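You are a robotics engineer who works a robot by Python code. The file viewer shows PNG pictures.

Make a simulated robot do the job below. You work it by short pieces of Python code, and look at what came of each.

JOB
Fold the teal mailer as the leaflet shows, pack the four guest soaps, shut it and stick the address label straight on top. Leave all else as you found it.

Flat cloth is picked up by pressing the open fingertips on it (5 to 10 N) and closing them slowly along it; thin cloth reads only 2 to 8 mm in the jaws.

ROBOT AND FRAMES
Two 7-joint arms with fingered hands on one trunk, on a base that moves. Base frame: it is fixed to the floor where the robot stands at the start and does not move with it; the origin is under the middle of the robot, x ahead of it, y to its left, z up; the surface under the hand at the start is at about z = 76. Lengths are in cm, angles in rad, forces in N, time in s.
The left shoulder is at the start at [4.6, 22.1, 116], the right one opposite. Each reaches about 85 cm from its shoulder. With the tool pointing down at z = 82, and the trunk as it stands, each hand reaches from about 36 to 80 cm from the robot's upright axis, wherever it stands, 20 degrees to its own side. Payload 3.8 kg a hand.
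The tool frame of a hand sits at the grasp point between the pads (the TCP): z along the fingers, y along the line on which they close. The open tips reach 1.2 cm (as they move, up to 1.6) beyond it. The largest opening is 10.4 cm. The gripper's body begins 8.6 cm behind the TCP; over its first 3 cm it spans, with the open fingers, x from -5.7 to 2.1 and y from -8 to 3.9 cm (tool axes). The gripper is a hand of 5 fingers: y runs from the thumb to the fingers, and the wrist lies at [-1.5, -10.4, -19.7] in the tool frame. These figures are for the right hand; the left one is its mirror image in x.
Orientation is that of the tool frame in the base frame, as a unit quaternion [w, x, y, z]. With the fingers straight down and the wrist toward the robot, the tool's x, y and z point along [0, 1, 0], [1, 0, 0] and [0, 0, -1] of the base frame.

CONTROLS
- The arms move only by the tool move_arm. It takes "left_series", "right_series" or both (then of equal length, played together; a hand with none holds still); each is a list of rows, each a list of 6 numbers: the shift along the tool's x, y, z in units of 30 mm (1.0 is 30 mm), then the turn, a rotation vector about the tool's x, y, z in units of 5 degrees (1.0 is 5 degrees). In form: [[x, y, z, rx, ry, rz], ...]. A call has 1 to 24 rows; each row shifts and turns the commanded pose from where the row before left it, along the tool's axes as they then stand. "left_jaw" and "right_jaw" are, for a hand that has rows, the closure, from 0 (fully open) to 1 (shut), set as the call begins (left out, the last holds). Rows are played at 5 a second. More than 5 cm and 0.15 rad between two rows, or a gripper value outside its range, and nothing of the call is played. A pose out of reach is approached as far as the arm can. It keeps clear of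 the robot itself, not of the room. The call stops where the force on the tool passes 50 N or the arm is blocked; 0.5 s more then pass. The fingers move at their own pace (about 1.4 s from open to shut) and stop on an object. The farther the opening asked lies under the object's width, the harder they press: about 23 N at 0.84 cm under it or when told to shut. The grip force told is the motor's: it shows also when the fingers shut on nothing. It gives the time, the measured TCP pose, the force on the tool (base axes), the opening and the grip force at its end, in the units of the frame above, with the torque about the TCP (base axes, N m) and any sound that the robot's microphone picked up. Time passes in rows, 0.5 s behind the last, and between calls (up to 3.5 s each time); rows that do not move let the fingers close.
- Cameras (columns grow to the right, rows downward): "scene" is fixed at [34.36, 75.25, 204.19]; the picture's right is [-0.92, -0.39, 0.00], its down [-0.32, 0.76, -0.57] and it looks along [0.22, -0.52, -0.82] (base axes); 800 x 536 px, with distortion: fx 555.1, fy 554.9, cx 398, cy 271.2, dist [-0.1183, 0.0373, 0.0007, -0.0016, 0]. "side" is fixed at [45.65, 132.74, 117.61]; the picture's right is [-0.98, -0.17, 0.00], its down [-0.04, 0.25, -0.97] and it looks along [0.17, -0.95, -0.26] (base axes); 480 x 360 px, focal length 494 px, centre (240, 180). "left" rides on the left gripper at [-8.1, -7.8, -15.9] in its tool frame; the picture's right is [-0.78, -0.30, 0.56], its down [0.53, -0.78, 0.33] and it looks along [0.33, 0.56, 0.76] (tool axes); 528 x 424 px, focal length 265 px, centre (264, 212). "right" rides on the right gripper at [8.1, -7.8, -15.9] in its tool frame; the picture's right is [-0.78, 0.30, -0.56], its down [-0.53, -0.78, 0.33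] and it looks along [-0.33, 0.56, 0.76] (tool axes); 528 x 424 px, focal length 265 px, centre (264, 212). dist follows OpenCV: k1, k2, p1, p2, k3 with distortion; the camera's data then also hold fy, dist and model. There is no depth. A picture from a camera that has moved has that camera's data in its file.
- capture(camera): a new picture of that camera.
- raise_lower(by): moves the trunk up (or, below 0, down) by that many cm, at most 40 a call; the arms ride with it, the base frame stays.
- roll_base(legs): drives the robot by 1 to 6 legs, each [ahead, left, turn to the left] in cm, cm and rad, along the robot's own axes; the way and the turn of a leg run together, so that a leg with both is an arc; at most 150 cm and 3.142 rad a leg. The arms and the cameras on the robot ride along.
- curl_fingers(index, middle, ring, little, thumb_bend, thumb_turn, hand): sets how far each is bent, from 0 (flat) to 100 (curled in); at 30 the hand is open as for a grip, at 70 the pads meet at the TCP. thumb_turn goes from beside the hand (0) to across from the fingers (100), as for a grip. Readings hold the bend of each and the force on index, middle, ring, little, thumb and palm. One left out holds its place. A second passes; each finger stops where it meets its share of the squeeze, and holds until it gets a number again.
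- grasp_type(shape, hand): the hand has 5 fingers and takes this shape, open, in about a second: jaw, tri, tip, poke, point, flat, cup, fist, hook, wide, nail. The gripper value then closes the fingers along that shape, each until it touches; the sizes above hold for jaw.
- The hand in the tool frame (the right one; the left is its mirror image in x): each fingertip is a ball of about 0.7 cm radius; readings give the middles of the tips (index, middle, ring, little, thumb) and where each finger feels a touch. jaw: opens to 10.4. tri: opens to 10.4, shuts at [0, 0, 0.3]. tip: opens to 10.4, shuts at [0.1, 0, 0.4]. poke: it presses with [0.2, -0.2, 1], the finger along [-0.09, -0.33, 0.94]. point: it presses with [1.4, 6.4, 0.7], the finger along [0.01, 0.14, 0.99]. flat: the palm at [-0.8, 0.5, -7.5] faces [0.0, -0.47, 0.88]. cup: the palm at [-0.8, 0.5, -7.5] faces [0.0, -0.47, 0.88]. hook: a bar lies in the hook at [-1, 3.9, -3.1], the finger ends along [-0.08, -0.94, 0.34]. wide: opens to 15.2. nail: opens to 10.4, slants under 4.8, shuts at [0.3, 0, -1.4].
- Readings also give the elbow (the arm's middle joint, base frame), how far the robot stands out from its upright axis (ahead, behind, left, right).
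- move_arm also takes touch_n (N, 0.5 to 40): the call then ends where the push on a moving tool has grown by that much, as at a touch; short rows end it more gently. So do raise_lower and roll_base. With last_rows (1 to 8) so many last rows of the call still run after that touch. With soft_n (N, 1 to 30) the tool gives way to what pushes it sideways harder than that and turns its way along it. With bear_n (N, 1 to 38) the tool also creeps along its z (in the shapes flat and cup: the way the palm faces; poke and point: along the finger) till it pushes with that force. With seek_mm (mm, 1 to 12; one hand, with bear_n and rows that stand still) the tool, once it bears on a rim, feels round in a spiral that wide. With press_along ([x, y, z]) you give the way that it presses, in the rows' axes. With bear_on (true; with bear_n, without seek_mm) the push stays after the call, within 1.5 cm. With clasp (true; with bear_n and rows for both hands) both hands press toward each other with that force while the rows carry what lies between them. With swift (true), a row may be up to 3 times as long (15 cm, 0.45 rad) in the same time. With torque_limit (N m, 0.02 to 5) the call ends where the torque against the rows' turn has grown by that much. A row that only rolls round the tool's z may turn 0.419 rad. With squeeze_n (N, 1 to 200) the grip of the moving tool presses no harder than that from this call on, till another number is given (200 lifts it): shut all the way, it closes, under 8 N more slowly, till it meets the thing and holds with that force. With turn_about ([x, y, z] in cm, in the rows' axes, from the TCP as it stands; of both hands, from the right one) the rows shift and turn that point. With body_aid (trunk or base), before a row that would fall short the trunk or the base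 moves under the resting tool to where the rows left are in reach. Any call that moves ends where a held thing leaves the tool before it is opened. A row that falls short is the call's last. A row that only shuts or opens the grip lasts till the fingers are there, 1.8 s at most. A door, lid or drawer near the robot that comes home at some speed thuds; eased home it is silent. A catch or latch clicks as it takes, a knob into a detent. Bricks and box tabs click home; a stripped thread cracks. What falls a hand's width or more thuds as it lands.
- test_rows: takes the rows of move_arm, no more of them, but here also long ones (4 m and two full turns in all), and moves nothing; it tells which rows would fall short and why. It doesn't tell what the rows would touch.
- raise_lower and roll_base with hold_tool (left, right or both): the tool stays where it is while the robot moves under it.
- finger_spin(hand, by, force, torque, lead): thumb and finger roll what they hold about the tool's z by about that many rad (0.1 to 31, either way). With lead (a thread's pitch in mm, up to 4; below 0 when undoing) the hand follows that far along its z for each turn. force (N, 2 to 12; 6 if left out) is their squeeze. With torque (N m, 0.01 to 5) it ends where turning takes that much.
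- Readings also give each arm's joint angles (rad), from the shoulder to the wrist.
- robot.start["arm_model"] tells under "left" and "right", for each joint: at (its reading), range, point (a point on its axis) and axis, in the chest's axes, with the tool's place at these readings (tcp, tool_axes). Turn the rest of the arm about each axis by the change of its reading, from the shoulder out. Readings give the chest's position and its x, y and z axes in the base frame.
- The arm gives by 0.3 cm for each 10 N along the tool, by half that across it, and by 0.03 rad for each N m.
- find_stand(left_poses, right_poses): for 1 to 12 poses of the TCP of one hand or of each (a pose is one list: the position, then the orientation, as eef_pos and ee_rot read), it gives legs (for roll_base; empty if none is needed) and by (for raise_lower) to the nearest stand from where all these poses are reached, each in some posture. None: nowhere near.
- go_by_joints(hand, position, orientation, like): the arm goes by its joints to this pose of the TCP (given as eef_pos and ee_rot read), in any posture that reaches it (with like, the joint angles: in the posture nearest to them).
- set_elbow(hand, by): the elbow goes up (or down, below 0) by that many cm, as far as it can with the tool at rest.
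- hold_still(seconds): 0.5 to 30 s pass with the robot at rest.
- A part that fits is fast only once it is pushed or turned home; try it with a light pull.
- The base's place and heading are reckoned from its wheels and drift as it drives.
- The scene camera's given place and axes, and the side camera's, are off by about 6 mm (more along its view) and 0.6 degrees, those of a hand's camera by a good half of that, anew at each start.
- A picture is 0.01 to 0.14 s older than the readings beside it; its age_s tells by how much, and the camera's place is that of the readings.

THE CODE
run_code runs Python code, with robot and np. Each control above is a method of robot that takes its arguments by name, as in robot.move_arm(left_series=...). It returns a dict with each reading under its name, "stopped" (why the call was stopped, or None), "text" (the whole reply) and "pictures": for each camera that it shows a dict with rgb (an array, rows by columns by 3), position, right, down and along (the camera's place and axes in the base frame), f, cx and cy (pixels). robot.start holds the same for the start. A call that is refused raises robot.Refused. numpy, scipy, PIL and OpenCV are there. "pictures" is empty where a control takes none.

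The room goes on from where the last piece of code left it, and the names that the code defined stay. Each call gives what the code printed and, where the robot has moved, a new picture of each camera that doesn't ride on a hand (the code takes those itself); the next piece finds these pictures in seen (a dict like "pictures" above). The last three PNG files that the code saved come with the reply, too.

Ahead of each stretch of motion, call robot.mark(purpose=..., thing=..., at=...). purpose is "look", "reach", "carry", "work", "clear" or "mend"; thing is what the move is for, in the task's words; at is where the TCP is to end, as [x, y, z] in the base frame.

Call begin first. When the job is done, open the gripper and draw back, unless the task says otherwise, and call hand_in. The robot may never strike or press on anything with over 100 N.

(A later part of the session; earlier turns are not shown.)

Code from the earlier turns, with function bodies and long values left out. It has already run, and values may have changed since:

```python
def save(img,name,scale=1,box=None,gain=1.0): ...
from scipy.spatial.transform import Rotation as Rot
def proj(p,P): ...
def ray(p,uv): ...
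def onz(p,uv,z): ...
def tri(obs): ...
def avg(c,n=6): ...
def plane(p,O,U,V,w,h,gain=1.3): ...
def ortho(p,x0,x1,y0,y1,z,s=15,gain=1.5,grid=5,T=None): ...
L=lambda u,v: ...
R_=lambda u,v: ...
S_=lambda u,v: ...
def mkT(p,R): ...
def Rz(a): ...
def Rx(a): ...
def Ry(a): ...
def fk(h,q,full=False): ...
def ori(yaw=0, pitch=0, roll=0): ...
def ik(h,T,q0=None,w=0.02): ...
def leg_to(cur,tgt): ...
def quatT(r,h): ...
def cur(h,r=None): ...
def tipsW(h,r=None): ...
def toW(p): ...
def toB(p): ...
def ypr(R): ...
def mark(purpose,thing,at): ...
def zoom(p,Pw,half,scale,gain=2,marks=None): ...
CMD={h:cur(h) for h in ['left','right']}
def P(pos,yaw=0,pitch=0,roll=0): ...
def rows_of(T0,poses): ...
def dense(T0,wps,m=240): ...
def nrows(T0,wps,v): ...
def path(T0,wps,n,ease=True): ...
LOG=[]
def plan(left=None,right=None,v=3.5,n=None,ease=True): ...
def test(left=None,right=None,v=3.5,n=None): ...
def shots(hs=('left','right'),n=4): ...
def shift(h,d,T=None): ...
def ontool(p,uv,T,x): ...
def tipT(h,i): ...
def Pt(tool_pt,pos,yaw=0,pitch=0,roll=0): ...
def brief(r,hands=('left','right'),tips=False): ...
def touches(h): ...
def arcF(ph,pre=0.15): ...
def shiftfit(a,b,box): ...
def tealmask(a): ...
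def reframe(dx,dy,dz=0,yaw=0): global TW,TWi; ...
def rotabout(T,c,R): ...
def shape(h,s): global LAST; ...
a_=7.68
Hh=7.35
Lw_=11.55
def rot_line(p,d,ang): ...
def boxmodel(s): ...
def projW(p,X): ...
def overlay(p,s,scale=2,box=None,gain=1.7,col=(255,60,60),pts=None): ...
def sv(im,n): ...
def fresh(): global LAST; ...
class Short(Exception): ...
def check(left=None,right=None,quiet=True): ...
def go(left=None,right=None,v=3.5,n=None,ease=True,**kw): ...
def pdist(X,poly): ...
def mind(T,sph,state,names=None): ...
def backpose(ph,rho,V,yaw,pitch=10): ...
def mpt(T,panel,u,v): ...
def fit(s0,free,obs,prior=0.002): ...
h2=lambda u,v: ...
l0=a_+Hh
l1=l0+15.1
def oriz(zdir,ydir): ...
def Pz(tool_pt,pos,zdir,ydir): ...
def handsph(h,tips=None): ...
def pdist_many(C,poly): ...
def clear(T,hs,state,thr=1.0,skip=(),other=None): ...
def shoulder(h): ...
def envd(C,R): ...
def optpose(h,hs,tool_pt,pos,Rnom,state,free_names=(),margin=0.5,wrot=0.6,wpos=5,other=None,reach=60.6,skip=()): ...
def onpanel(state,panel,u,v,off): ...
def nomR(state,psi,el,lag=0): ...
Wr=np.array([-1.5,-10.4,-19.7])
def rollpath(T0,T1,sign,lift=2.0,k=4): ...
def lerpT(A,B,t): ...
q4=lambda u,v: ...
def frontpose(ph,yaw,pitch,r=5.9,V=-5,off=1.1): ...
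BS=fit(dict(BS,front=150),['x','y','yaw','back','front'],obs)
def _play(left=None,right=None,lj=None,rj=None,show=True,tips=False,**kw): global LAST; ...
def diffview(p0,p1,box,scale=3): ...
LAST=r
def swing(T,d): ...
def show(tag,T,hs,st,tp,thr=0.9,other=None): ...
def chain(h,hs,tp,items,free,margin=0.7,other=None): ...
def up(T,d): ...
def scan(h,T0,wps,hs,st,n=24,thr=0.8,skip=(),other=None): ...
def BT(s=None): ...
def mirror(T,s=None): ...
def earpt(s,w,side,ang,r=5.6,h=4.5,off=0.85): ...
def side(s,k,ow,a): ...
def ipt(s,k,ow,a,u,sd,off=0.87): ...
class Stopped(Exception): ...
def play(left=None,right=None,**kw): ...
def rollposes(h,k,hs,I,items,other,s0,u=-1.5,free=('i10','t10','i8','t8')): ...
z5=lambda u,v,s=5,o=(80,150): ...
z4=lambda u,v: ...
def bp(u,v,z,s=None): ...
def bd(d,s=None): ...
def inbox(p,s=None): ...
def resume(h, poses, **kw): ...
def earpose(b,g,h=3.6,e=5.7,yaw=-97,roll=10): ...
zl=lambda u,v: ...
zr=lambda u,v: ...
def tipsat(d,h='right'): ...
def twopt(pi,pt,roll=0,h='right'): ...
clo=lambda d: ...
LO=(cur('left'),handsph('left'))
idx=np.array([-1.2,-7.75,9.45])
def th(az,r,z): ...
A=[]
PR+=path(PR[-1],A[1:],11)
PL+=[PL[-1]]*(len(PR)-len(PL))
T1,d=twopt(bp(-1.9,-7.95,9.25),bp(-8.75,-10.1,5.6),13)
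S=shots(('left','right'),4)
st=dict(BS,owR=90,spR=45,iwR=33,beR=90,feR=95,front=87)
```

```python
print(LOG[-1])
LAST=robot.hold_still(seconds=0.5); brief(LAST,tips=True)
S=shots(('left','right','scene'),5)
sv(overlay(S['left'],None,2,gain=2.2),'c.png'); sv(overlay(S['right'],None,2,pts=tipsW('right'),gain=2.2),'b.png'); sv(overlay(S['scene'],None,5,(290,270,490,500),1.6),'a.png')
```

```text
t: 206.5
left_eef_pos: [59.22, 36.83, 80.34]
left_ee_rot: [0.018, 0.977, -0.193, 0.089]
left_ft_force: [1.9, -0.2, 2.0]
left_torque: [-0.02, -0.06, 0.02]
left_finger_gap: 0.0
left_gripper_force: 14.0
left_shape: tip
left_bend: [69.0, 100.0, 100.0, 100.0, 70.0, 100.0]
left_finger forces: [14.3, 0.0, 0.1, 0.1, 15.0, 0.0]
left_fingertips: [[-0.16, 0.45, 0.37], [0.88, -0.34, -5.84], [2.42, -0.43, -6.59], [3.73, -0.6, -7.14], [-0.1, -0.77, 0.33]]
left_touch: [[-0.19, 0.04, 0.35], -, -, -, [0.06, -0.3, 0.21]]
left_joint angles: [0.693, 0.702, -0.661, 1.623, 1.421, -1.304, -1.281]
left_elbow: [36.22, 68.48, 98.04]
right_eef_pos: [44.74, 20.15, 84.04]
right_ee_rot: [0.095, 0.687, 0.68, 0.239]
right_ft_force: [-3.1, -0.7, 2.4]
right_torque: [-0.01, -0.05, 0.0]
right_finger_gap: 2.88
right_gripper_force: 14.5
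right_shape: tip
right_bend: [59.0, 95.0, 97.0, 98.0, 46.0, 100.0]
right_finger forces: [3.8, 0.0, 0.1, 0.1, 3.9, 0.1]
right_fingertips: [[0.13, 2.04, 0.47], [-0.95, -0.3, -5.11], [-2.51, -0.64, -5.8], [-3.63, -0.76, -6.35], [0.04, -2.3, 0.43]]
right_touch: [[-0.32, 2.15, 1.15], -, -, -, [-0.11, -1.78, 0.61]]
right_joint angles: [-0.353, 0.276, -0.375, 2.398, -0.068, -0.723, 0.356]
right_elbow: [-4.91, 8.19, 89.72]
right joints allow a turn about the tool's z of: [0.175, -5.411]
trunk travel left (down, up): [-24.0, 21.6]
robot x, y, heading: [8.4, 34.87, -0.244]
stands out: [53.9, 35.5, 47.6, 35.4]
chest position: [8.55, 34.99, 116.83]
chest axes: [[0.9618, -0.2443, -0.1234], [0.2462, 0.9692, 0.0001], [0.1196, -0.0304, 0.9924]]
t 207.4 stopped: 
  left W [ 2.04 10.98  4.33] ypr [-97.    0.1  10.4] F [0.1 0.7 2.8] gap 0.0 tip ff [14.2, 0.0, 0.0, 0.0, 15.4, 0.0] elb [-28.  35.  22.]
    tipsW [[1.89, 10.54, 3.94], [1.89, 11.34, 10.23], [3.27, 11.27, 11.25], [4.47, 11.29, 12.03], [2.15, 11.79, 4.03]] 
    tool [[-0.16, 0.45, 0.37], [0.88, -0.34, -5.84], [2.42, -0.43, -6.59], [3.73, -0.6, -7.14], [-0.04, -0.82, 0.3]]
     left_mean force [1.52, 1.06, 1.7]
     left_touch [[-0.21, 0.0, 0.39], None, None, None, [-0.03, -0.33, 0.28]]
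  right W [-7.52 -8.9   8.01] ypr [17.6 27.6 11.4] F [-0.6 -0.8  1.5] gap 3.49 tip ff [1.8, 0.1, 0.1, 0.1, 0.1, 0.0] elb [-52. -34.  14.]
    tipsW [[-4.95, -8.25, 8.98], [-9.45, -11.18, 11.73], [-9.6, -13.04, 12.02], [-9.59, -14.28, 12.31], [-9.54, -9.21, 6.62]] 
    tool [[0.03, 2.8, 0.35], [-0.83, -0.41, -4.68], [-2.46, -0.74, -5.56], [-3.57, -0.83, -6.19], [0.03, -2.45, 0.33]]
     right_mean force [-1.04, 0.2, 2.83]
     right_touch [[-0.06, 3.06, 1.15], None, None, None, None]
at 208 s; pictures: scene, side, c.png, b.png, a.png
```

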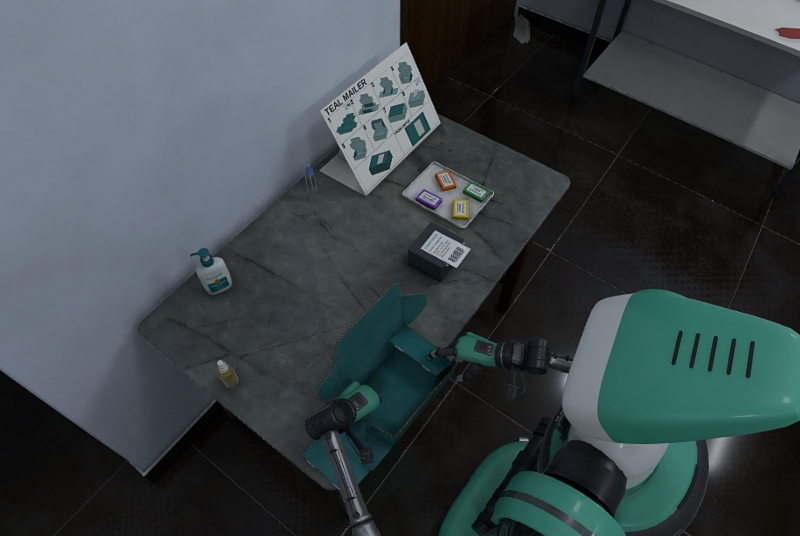

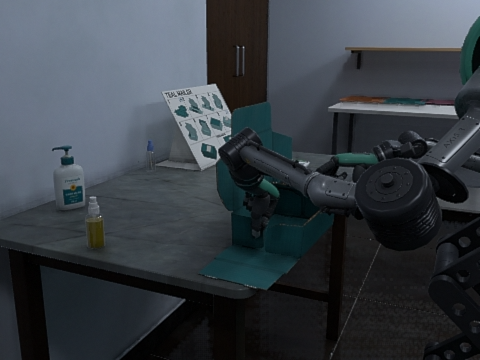

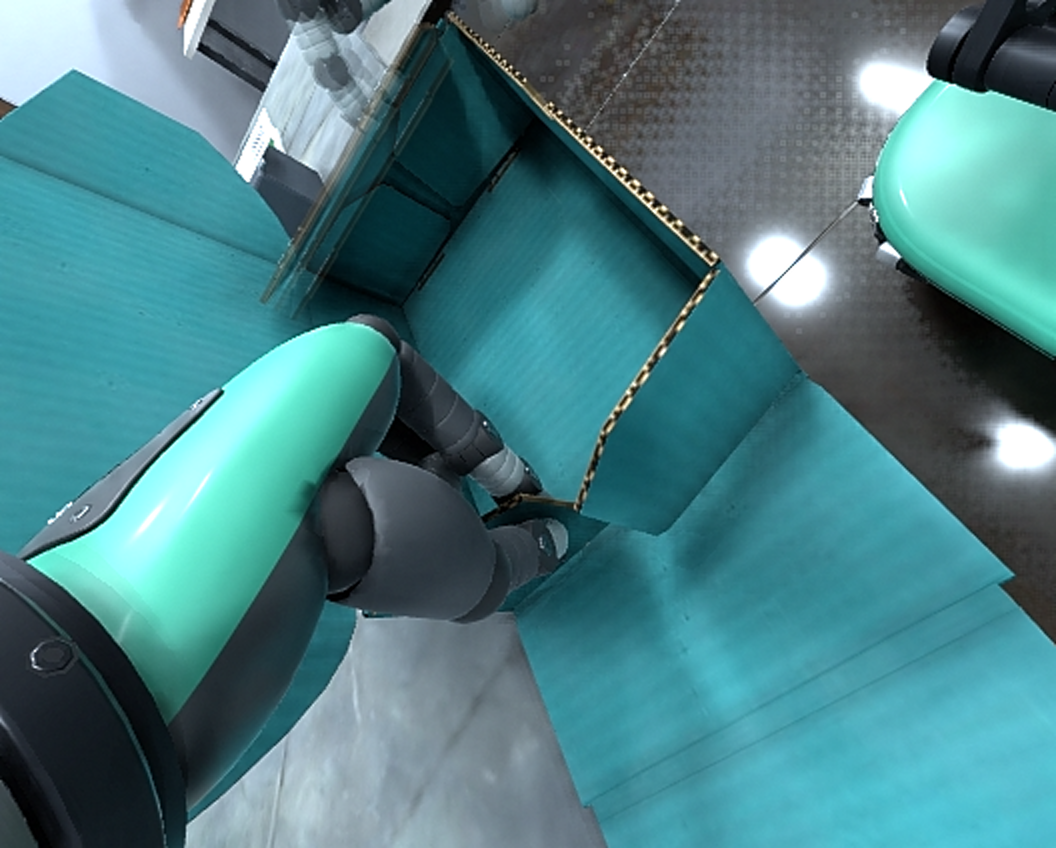

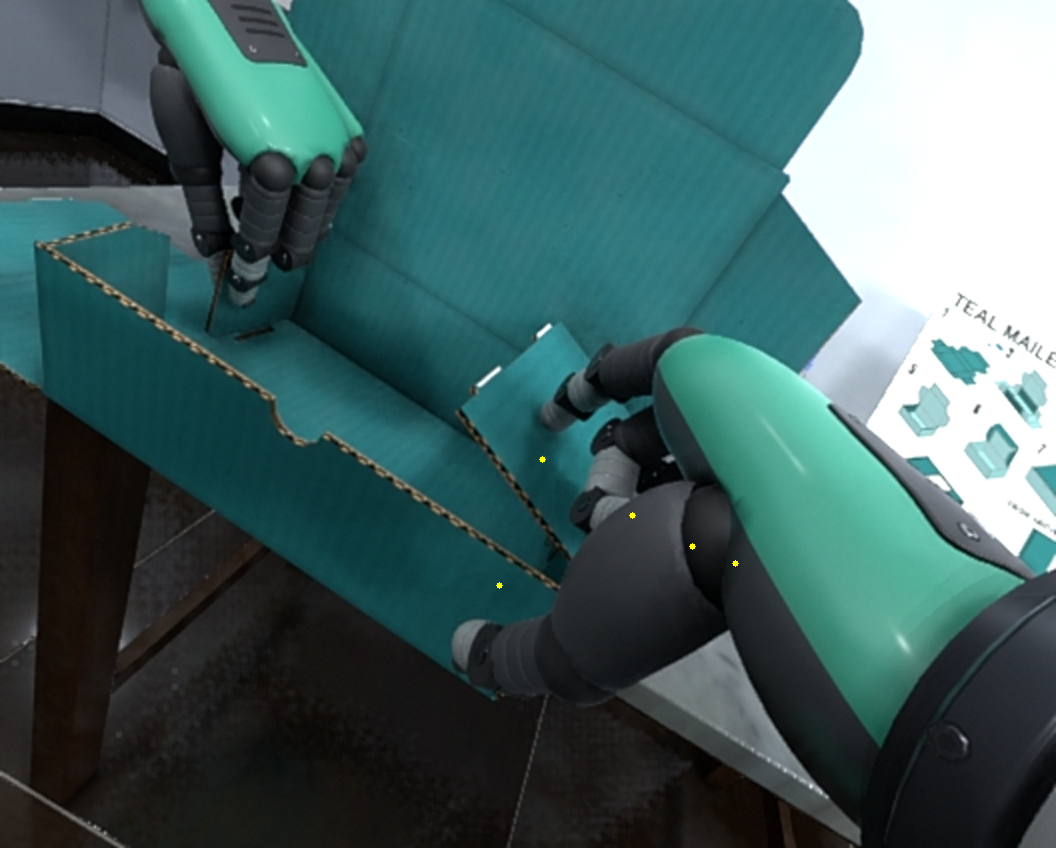

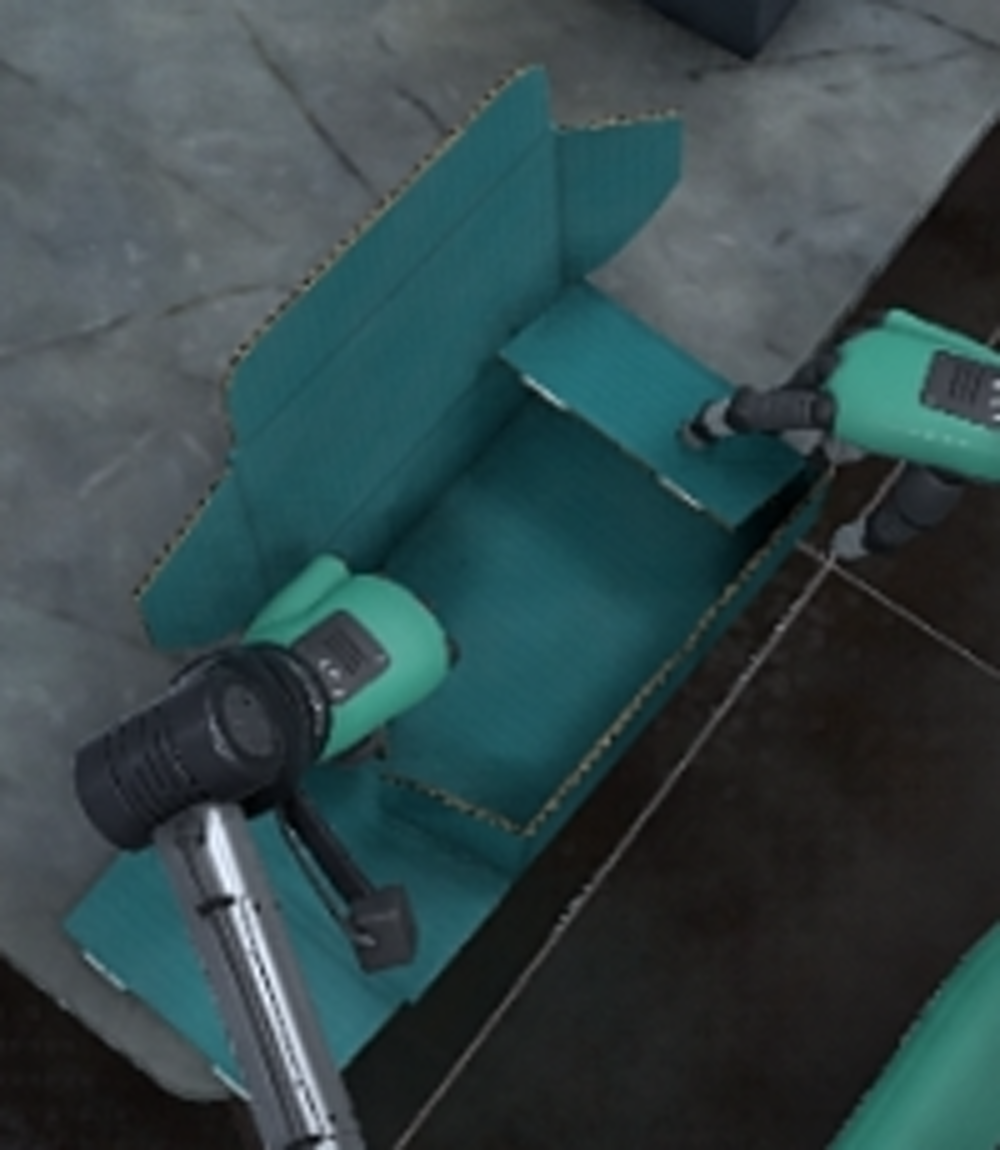

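```python
S=shots(('left','right','scene'),6)
pl=S['left']; pr=S['right']
sv(overlay(pl,None,6,(110,0,310,170),3.2),'c.png')
obs=[(pl,('floor',a_,-11.75),h2(403,304)),(pl,('front',-a_-Hh,Lw_),h2(718,262)),(pl,('front',-a_-Hh,-Lw_),h2(447,13)),(pl,('owL',-7.85,11.75),h2(805,372)),(pl,('owL',7.85,11.75),h2(515,612)),
     (pl,('owL',-7.85,19.2),h2(1013,577)),(pl,('owL',7.85,19.2),h2(585,805)),(pl,('feL',-a_-5.6,18.85),h2(579,510)),(pl,('iwR',7.15,-27.0),h2(263,300)),(pl,('duR',l0+12.2,-17.2),h2(72,70)),(pl,('duR',l0+6.7,-17.2),h2(198,132))]
s2=fit(dict(BS,owR=90,spR=50,iwR=30,front=86,yaw=-2),['iwR','x','y','z','yaw','back','front','feL','duR'],obs,prior=0.02)
obs=[(pr,('front',-a_-Hh,Lw_),h2(38,243)),(pr,('floor',-a_,11.75),h2(44,392)),(pr,('floor',-a_,-11.75),h2(494,699)),(pr,('iwR',-7.15,-27),h2(459,411)),(pr,('iwR',7.15,-27),h2(558,321)),(pr,('floor',a_,11.75),h2(289,319)),(pr,('lid',l1,-10.75),h2(787,177)),(pr,('duR',l0+12.2,-17.2),h2(860,300))]
s1=fit(s2,['iwR','owR','x','y','z','yaw','back','front','duR'],obs,prior=0.02)
sv(overlay(pl,s2,2,gain=2.2),'a.png'); sv(overlay(pr,s1,2,gain=2.2),'b.png')
```

```text
{'iwR': 18.62, 'x': -0.28, 'y': -0.32, 'z': 0.0, 'yaw': -1.72, 'back': 88.54, 'front': 85.54, 'feL': 75.39, 'duR': 25.09} res [1.4 0.2 2.6 2.4 1.  2.2 1.3 1.2 1.1 0.3 0.7]
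{'iwR': 19.16, 'owR': 89.56, 'x': -0.39, 'y': -0.36, 'z': -0.19, 'yaw': -1.28, 'back': 86.01, 'front': 85.75, 'duR': 6.14} res [0.1 0.3 0.6 0.3 0.6 1.  0.8 0.8]
at 208 s; pictures: c.png, a.png, b.png
```

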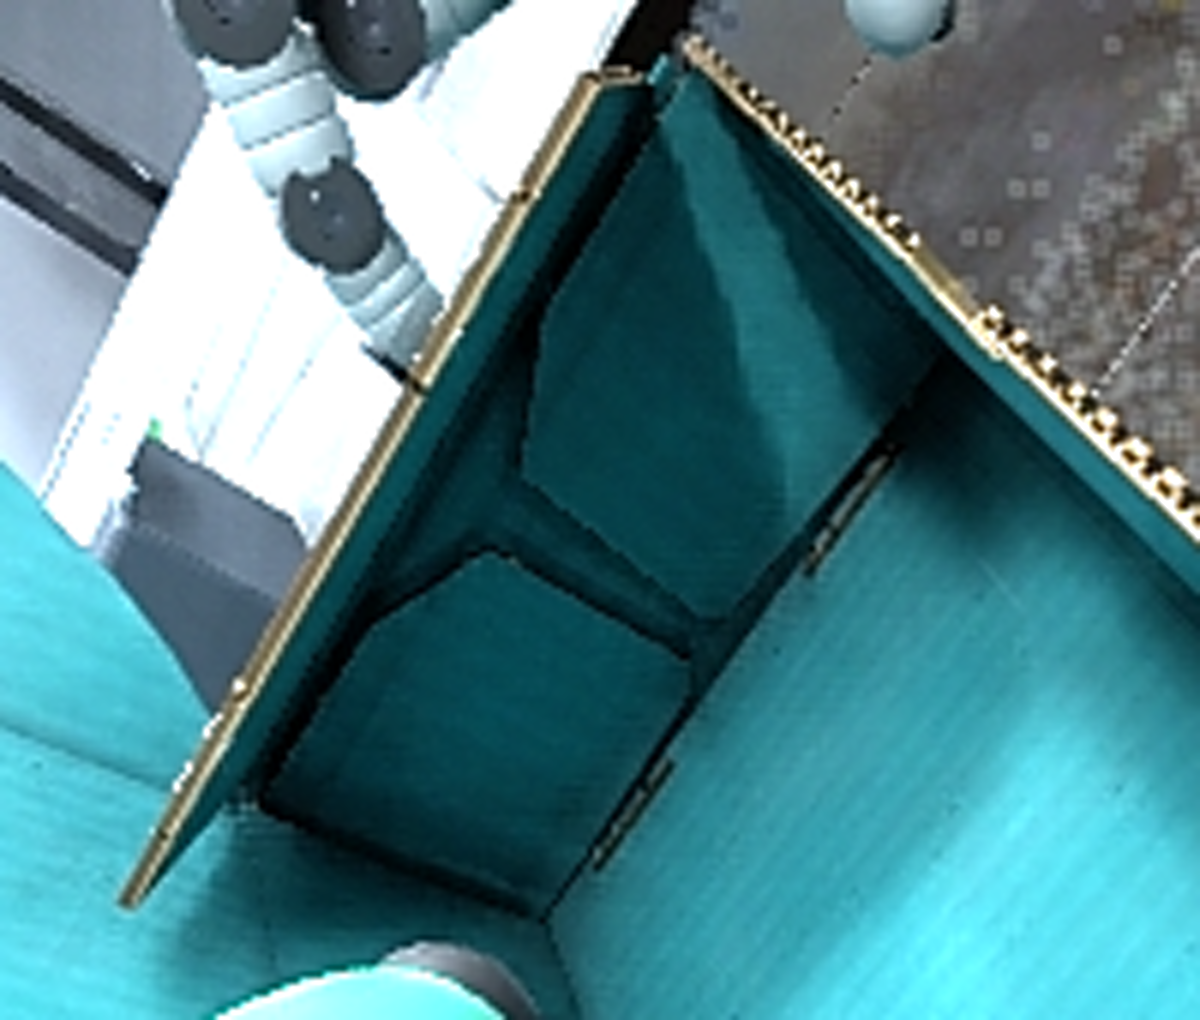

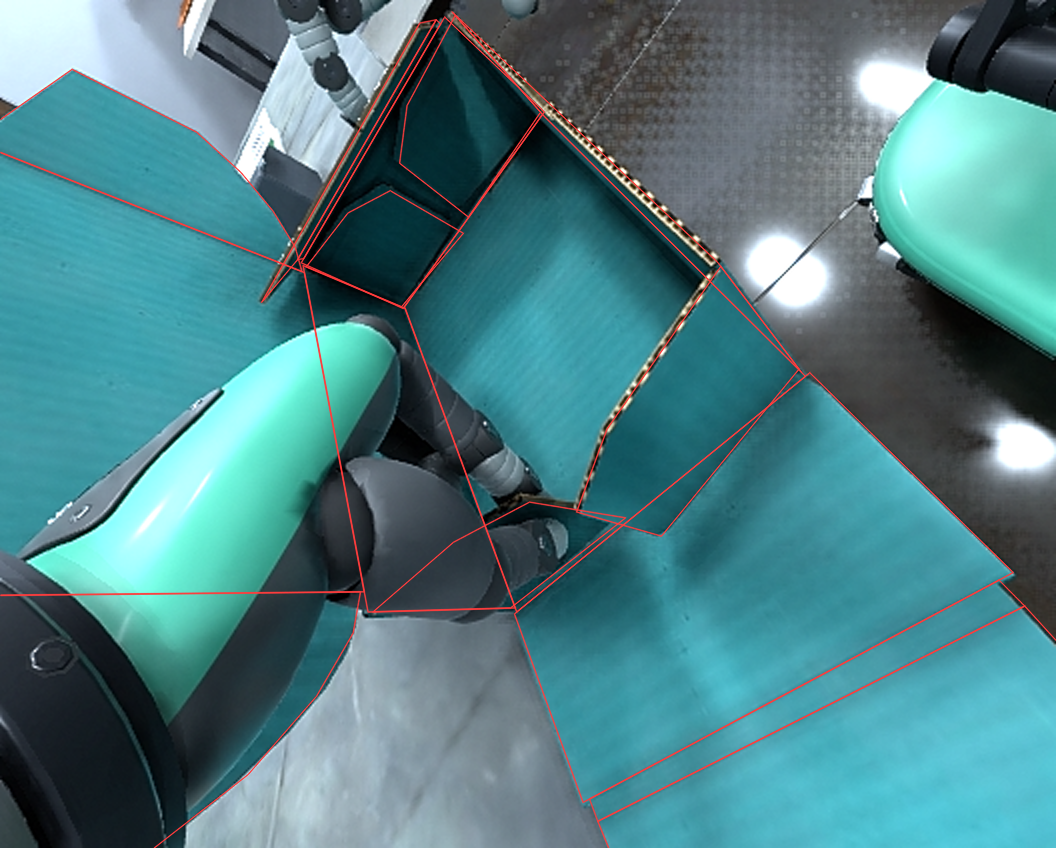

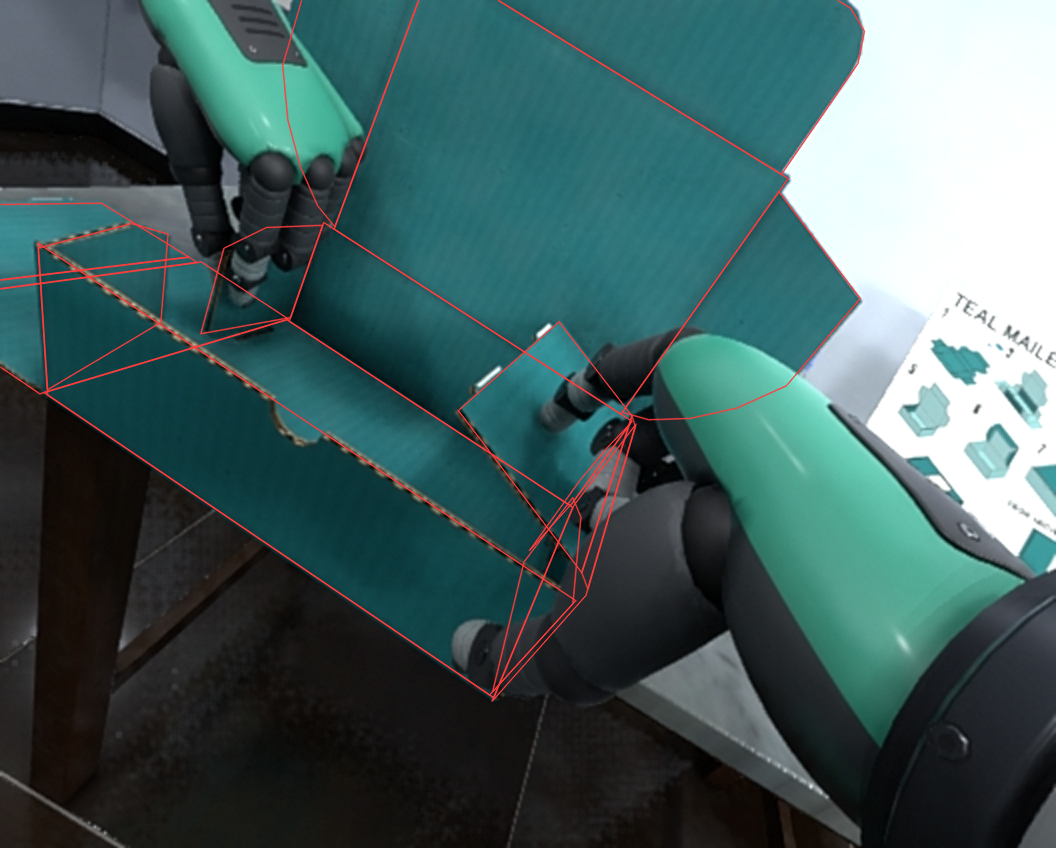

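```python
BS.update(x=-0.32,y=-0.33,z=0.05,yaw=-1.6,back=88,front=85.6,beR=90,feR=90,duR=22)
CMD['right']=up(cur('right'),[0,0,-0.08])
i0=inbox((cur('right')@[0,4.3,0.4,1])[:3]); print(i0)
def tp2(iv,az,tz,d=8.45,rl=0):
    r_=np.sqrt(d*d-(iv[2]-tz)**2); return twopt(bp(*iv),bp(iv[0]-r_*np.cos(np.radians(az)),iv[1]-r_*np.sin(np.radians(az)),tz),rl)[0]
u0=i0[0]+0.1
Bq=[((u0,-7.6,9.2),30,7.0,9,(60,20)),((u0+.1,-7.4,8.6),46,6.5,6,(62,26)),((u0+.2,-7.25,7.9),62,5.9,3,(68,30)),((u0+.3,-7.2,7.0),78,5.2,0,(74,38)),((u0+.3,-7.4,5.9),90,4.4,0,(78,50))]
hs=handsph('right',tipsat(8.45)); Q=[]
for iv,az,tz,rl,(sp,iw) in Bq:
    T=tp2(iv,az,tz,rl=rl); Q.append(T); print(inbox(T[:3,3]).round(1),ypr(T[:3,:3]).round(0),clear(T,hs,dict(BS,owR=90,spR=sp,iwR=iw),1.0,other=LO))
mark('work','right inner wall of the teal mailer',Q[-1][:3,3])
r=go(right=Q,n=13,tips=True)
S=shots(('left','right','scene'),4)
st=dict(BS,owR=90,spR=78,iwR=50)
sv(overlay(S['left'],st,2,gain=2.2),'c.png'); sv(overlay(S['right'],st,2,pts=tipsW('right'),gain=2.2),'b.png'); sv(overlay(S['scene'],None,5,(290,270,490,500),1.6),'a.png')
print(inbox(tipsW('right')[0]),inbox(tipsW('right')[4]),LAST['left_ft_force'])
```

```text
[-3.08125714 -7.75356275  9.41681582]
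[-6.5 -9.7  8.4] [31. 15.  9.] {'front': 't10 0.9', 'feR': 't10 0.9', 'iwR': 'i10 -0.1'}
[ -5.7 -10.4   7.9] [46. 14.  6.] {'front': 't10 0.9', 'feR': 't10 0.9', 'owR': 't10 0.8', 'iwR': 'i10 -0.2'}
[ -4.7 -10.9   7.2] [61. 14.  3.] {'iwR': 'i10 -0.2'}
[ -3.5 -11.2   6.4] [76. 12.  0.] {'iwR': 'i10 -0.0'}
[ -2.7 -11.5   5.5] [88. 10.  0.] {'owR': 'm8 0.8', 'spR': 'm7 0.6', 'iwR': 'i10 0.1'}
   (right off plan by 5.57)
t 208.6 stopped: stopped in row 1 (right hand): the held thing left the tool; the commanded pose is now the measured one
  right W [-7.44 -8.85  8.02] ypr [17.4 27.7 11.5] F [0.4 0.4 2.1] gap 6.92 tip ff [1.6, 0.0, 0.1, 0.0, 0.0, 0.0] elb [-52. -34.  14.]
    tipsW [[-3.4, -7.92, 9.68], [-9.38, -11.14, 11.73], [-9.54, -13.0, 12.02], [-9.53, -14.24, 12.3], [-11.01, -9.49, 5.8]] 
    tool [[0.02, 4.45, 0.43], [-0.83, -0.41, -4.68], [-2.46, -0.74, -5.56], [-3.57, -0.83, -6.19], [0.01, -4.24, 0.34]]
     right_touch [[0.08, 4.3, 0.94], None, None, None, None]
Traceback (most recent call last):
  File "code111", line 13, in <module>
    r=go(right=Q,n=13,tips=True)
  File "code28", line 19, in go
    def go(left=None,right=None,v=3.5,n=None,ease=True,**kw): return play(**plan(left,right,v,n,ease),**kw)
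                                                                     ~~~~^^^^^^^^^^^^^^^^^^^^^^^^^^^^^^^^^^
  File "code87", line 6, in play
    if r['stopped'] and not ('touch_n' in kw and 'held thing' not in r['stopped']): raise Stopped(r['stopped'])
                                                                                    ^^^^^^^^^^^^^^^^^^^^^^^^^^^
Stopped: stopped in row 1 (right hand): the held thing left the tool; the commanded pose is now the measured one
at 209 s; pictures: scene, side
```

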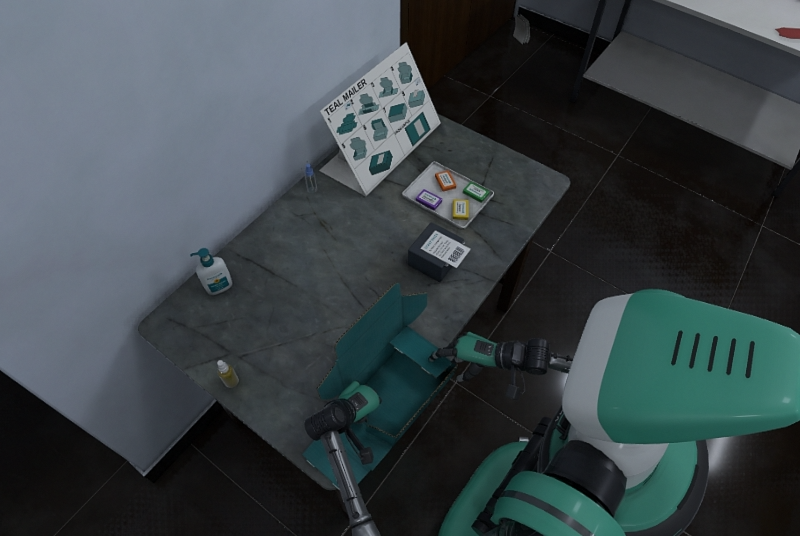

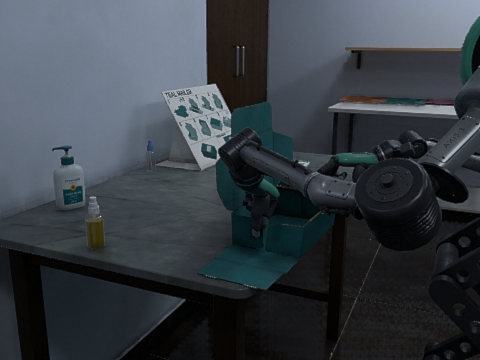

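```python
CMD['left']=up(cur('left'),[0,0,-0.05])
r=go(right=Q,n=13,tips=True)
S=shots(('left','right','scene'),4)
st=dict(BS,owR=90,spR=78,iwR=50)
sv(overlay(S['left'],st,2,gain=2.2),'c.png'); sv(overlay(S['right'],st,2,pts=tipsW('right'),gain=2.2),'b.png'); sv(overlay(S['scene'],None,5,(290,270,490,500),1.6),'a.png')
print(inbox(tipsW('right')[0]),inbox(tipsW('right')[4]),LAST['left_ft_force'])
```

```text
t 212.1 stopped: 
  right W [ -3.34 -11.95   5.81] ypr [88.9 10.4 -0. ] F [-0.4  1.2  2.6] gap 7.16 tip ff [2.8, 0.0, 0.1, 0.0, 0.0, 0.0] elb [-30. -43.  19.]
    tipsW [[-3.26, -7.74, 6.21], [-2.54, -13.21, 10.34], [-0.92, -13.73, 11.14], [0.19, -13.95, 11.75], [-3.43, -16.05, 4.71]] 
    tool [[0.0, 4.21, 0.37], [-0.83, -0.41, -4.68], [-2.46, -0.74, -5.56], [-3.57, -0.83, -6.19], [0.01, -4.24, 0.34]]
     right_touch [[0.02, 3.82, 0.99], None, None, None, None]
[-2.73150339 -7.4877175   6.00836988] [ -2.67473474 -15.80330312   4.50793222] [1.2, 0.3, 1.3]
at 212 s; pictures: scene, side, c.png, b.png, a.png
```

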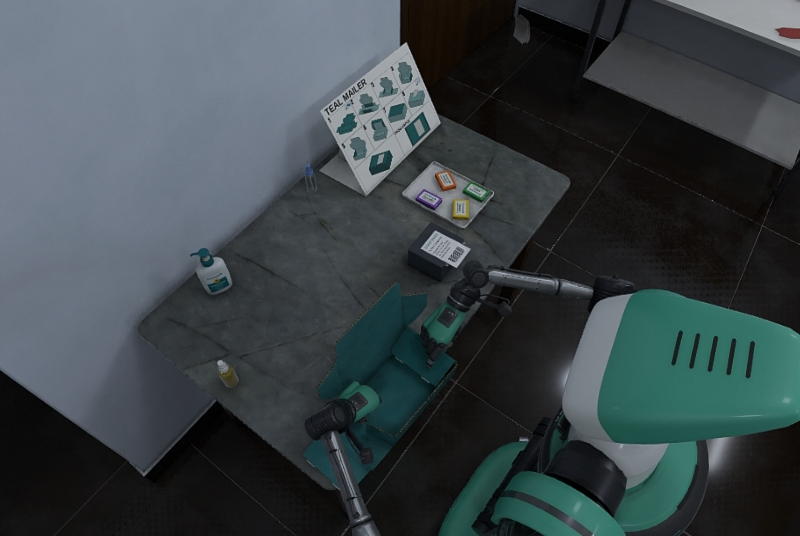

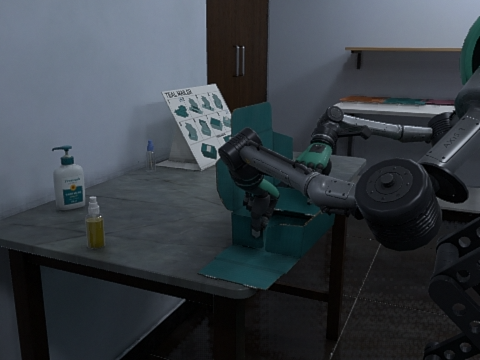

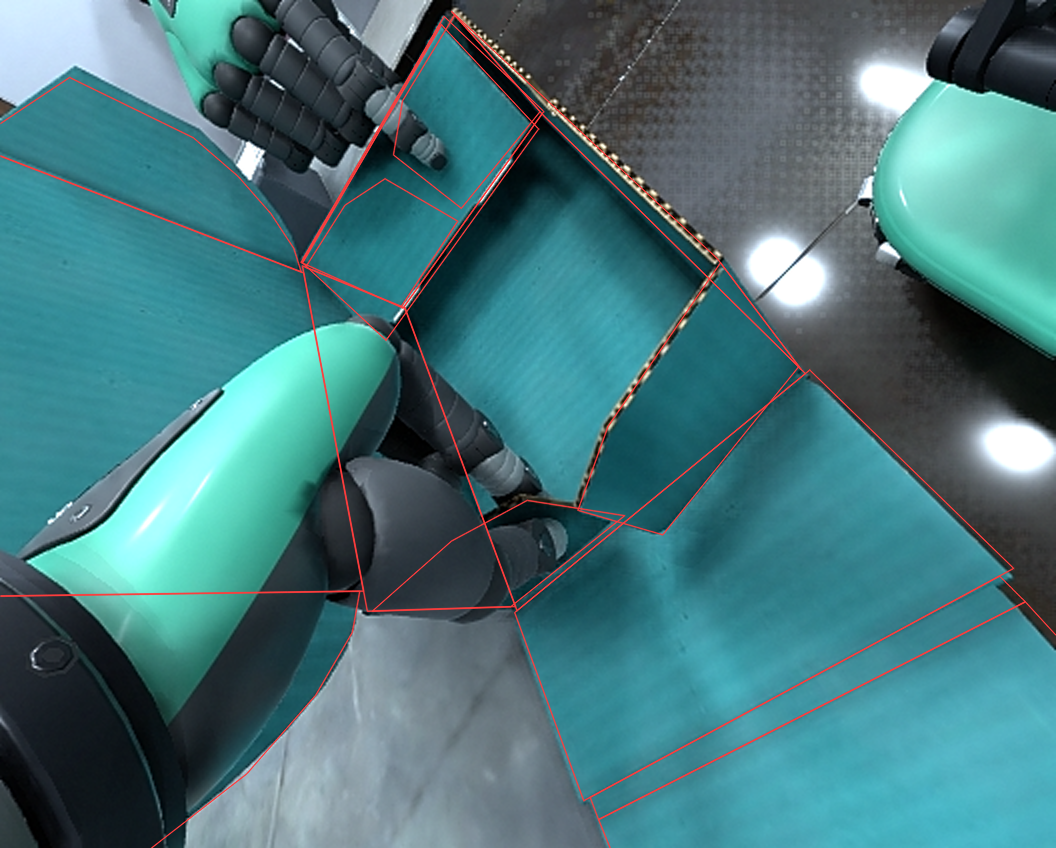

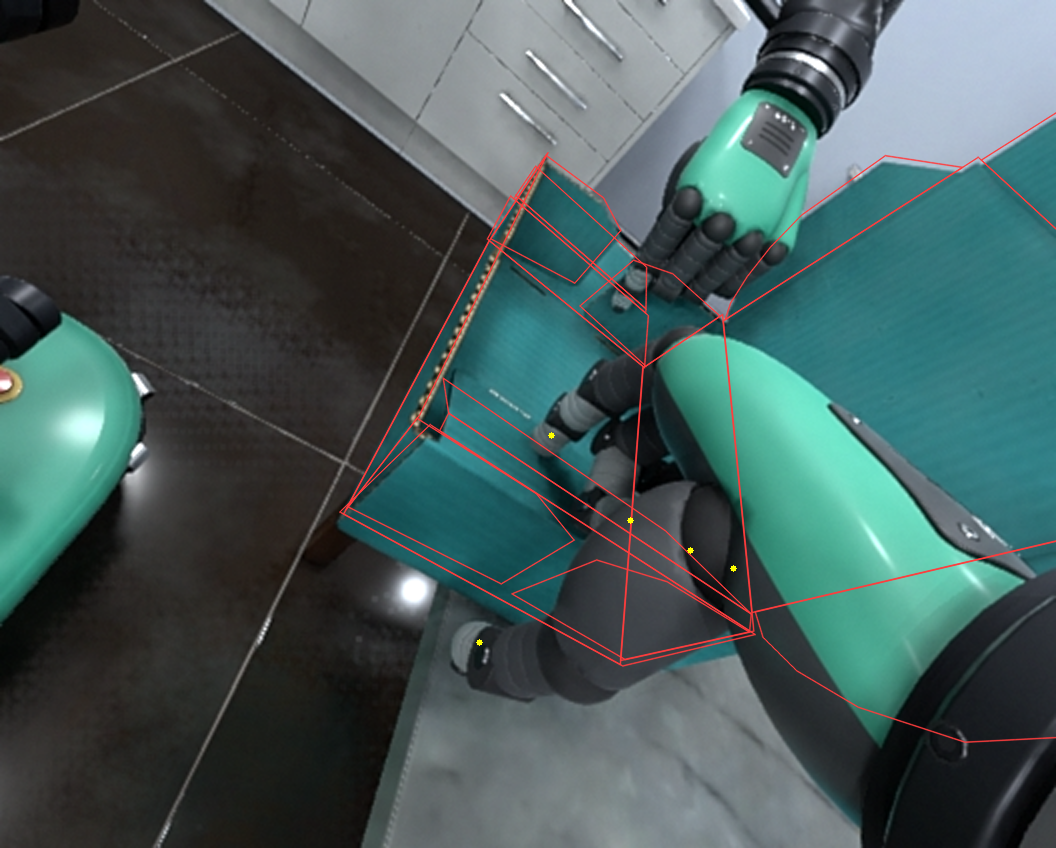

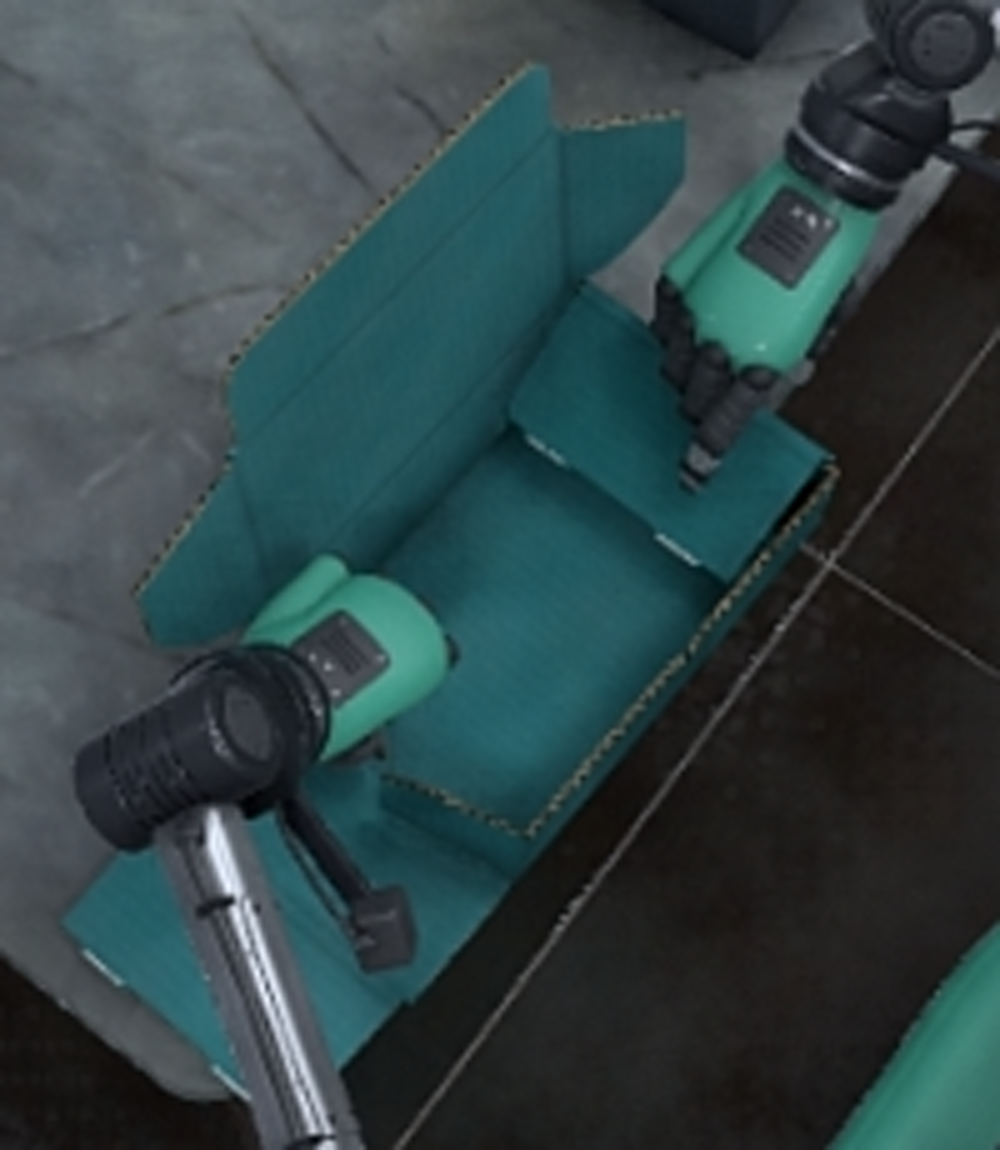

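```python
Tf=P(bp(-2.6,-11.4,3.9),88.4,0,0)
mark('work','right inner wall of the teal mailer (tabs into slots)',Tf[:3,3])
PR=path(CMD['right'],[Tf],3,False)+[Tf]*3
r=play(right=PR,rj=1.0,squeeze_n=18,tips=True)
S=shots(('left','right','scene'),4)
st=dict(BS,owR=90,spR=90,iwR=90)
sv(overlay(S['left'],st,6,(130,0,330,170),3.0),'c.png'); sv(overlay(S['right'],None,2,pts=tipsW('right'),gain=2.2),'b.png'); sv(overlay(S['scene'],None,5,(290,270,490,500),1.6),'a.png')
print(inbox(tipsW('right')[0]),inbox(tipsW('right')[4]),LAST['left_ft_force'])
```

```text
(right off plan by 0.70)
t 213.8 stopped: 
  right W [ -3.12 -11.71   4.79] ypr [88.7  0.6 -0.6] F [ 0.3 -1.1 13.5] gap 6.12 tip ff [2.4, 11.1, 0.0, 0.0, 0.0, 0.0] elb [-28. -42.  20.]
    tipsW [[-3.03, -7.24, 4.45], [-2.4, -12.28, 9.97], [-0.74, -12.56, 10.37], [0.36, -12.68, 11.01], [-3.14, -14.69, 4.46]] 
    tool [[0.02, 4.46, 0.38], [-0.79, -0.51, -5.18], [-2.46, -0.74, -5.56], [-3.57, -0.83, -6.19], [-0.04, -2.99, 0.3]]
     right_mean force [-0.95, -1.55, 14.37]
     right_touch [[0.01, 4.08, 0.68], [-0.98, 0.16, -2.7], None, None, None]
[-2.51843509 -6.98781599  4.25281702] [ -2.42013396 -14.43783337   4.26163799] [1.3, -0.2, 0.2]
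at 215 s; pictures: scene, side, c.png, b.png, a.png
```

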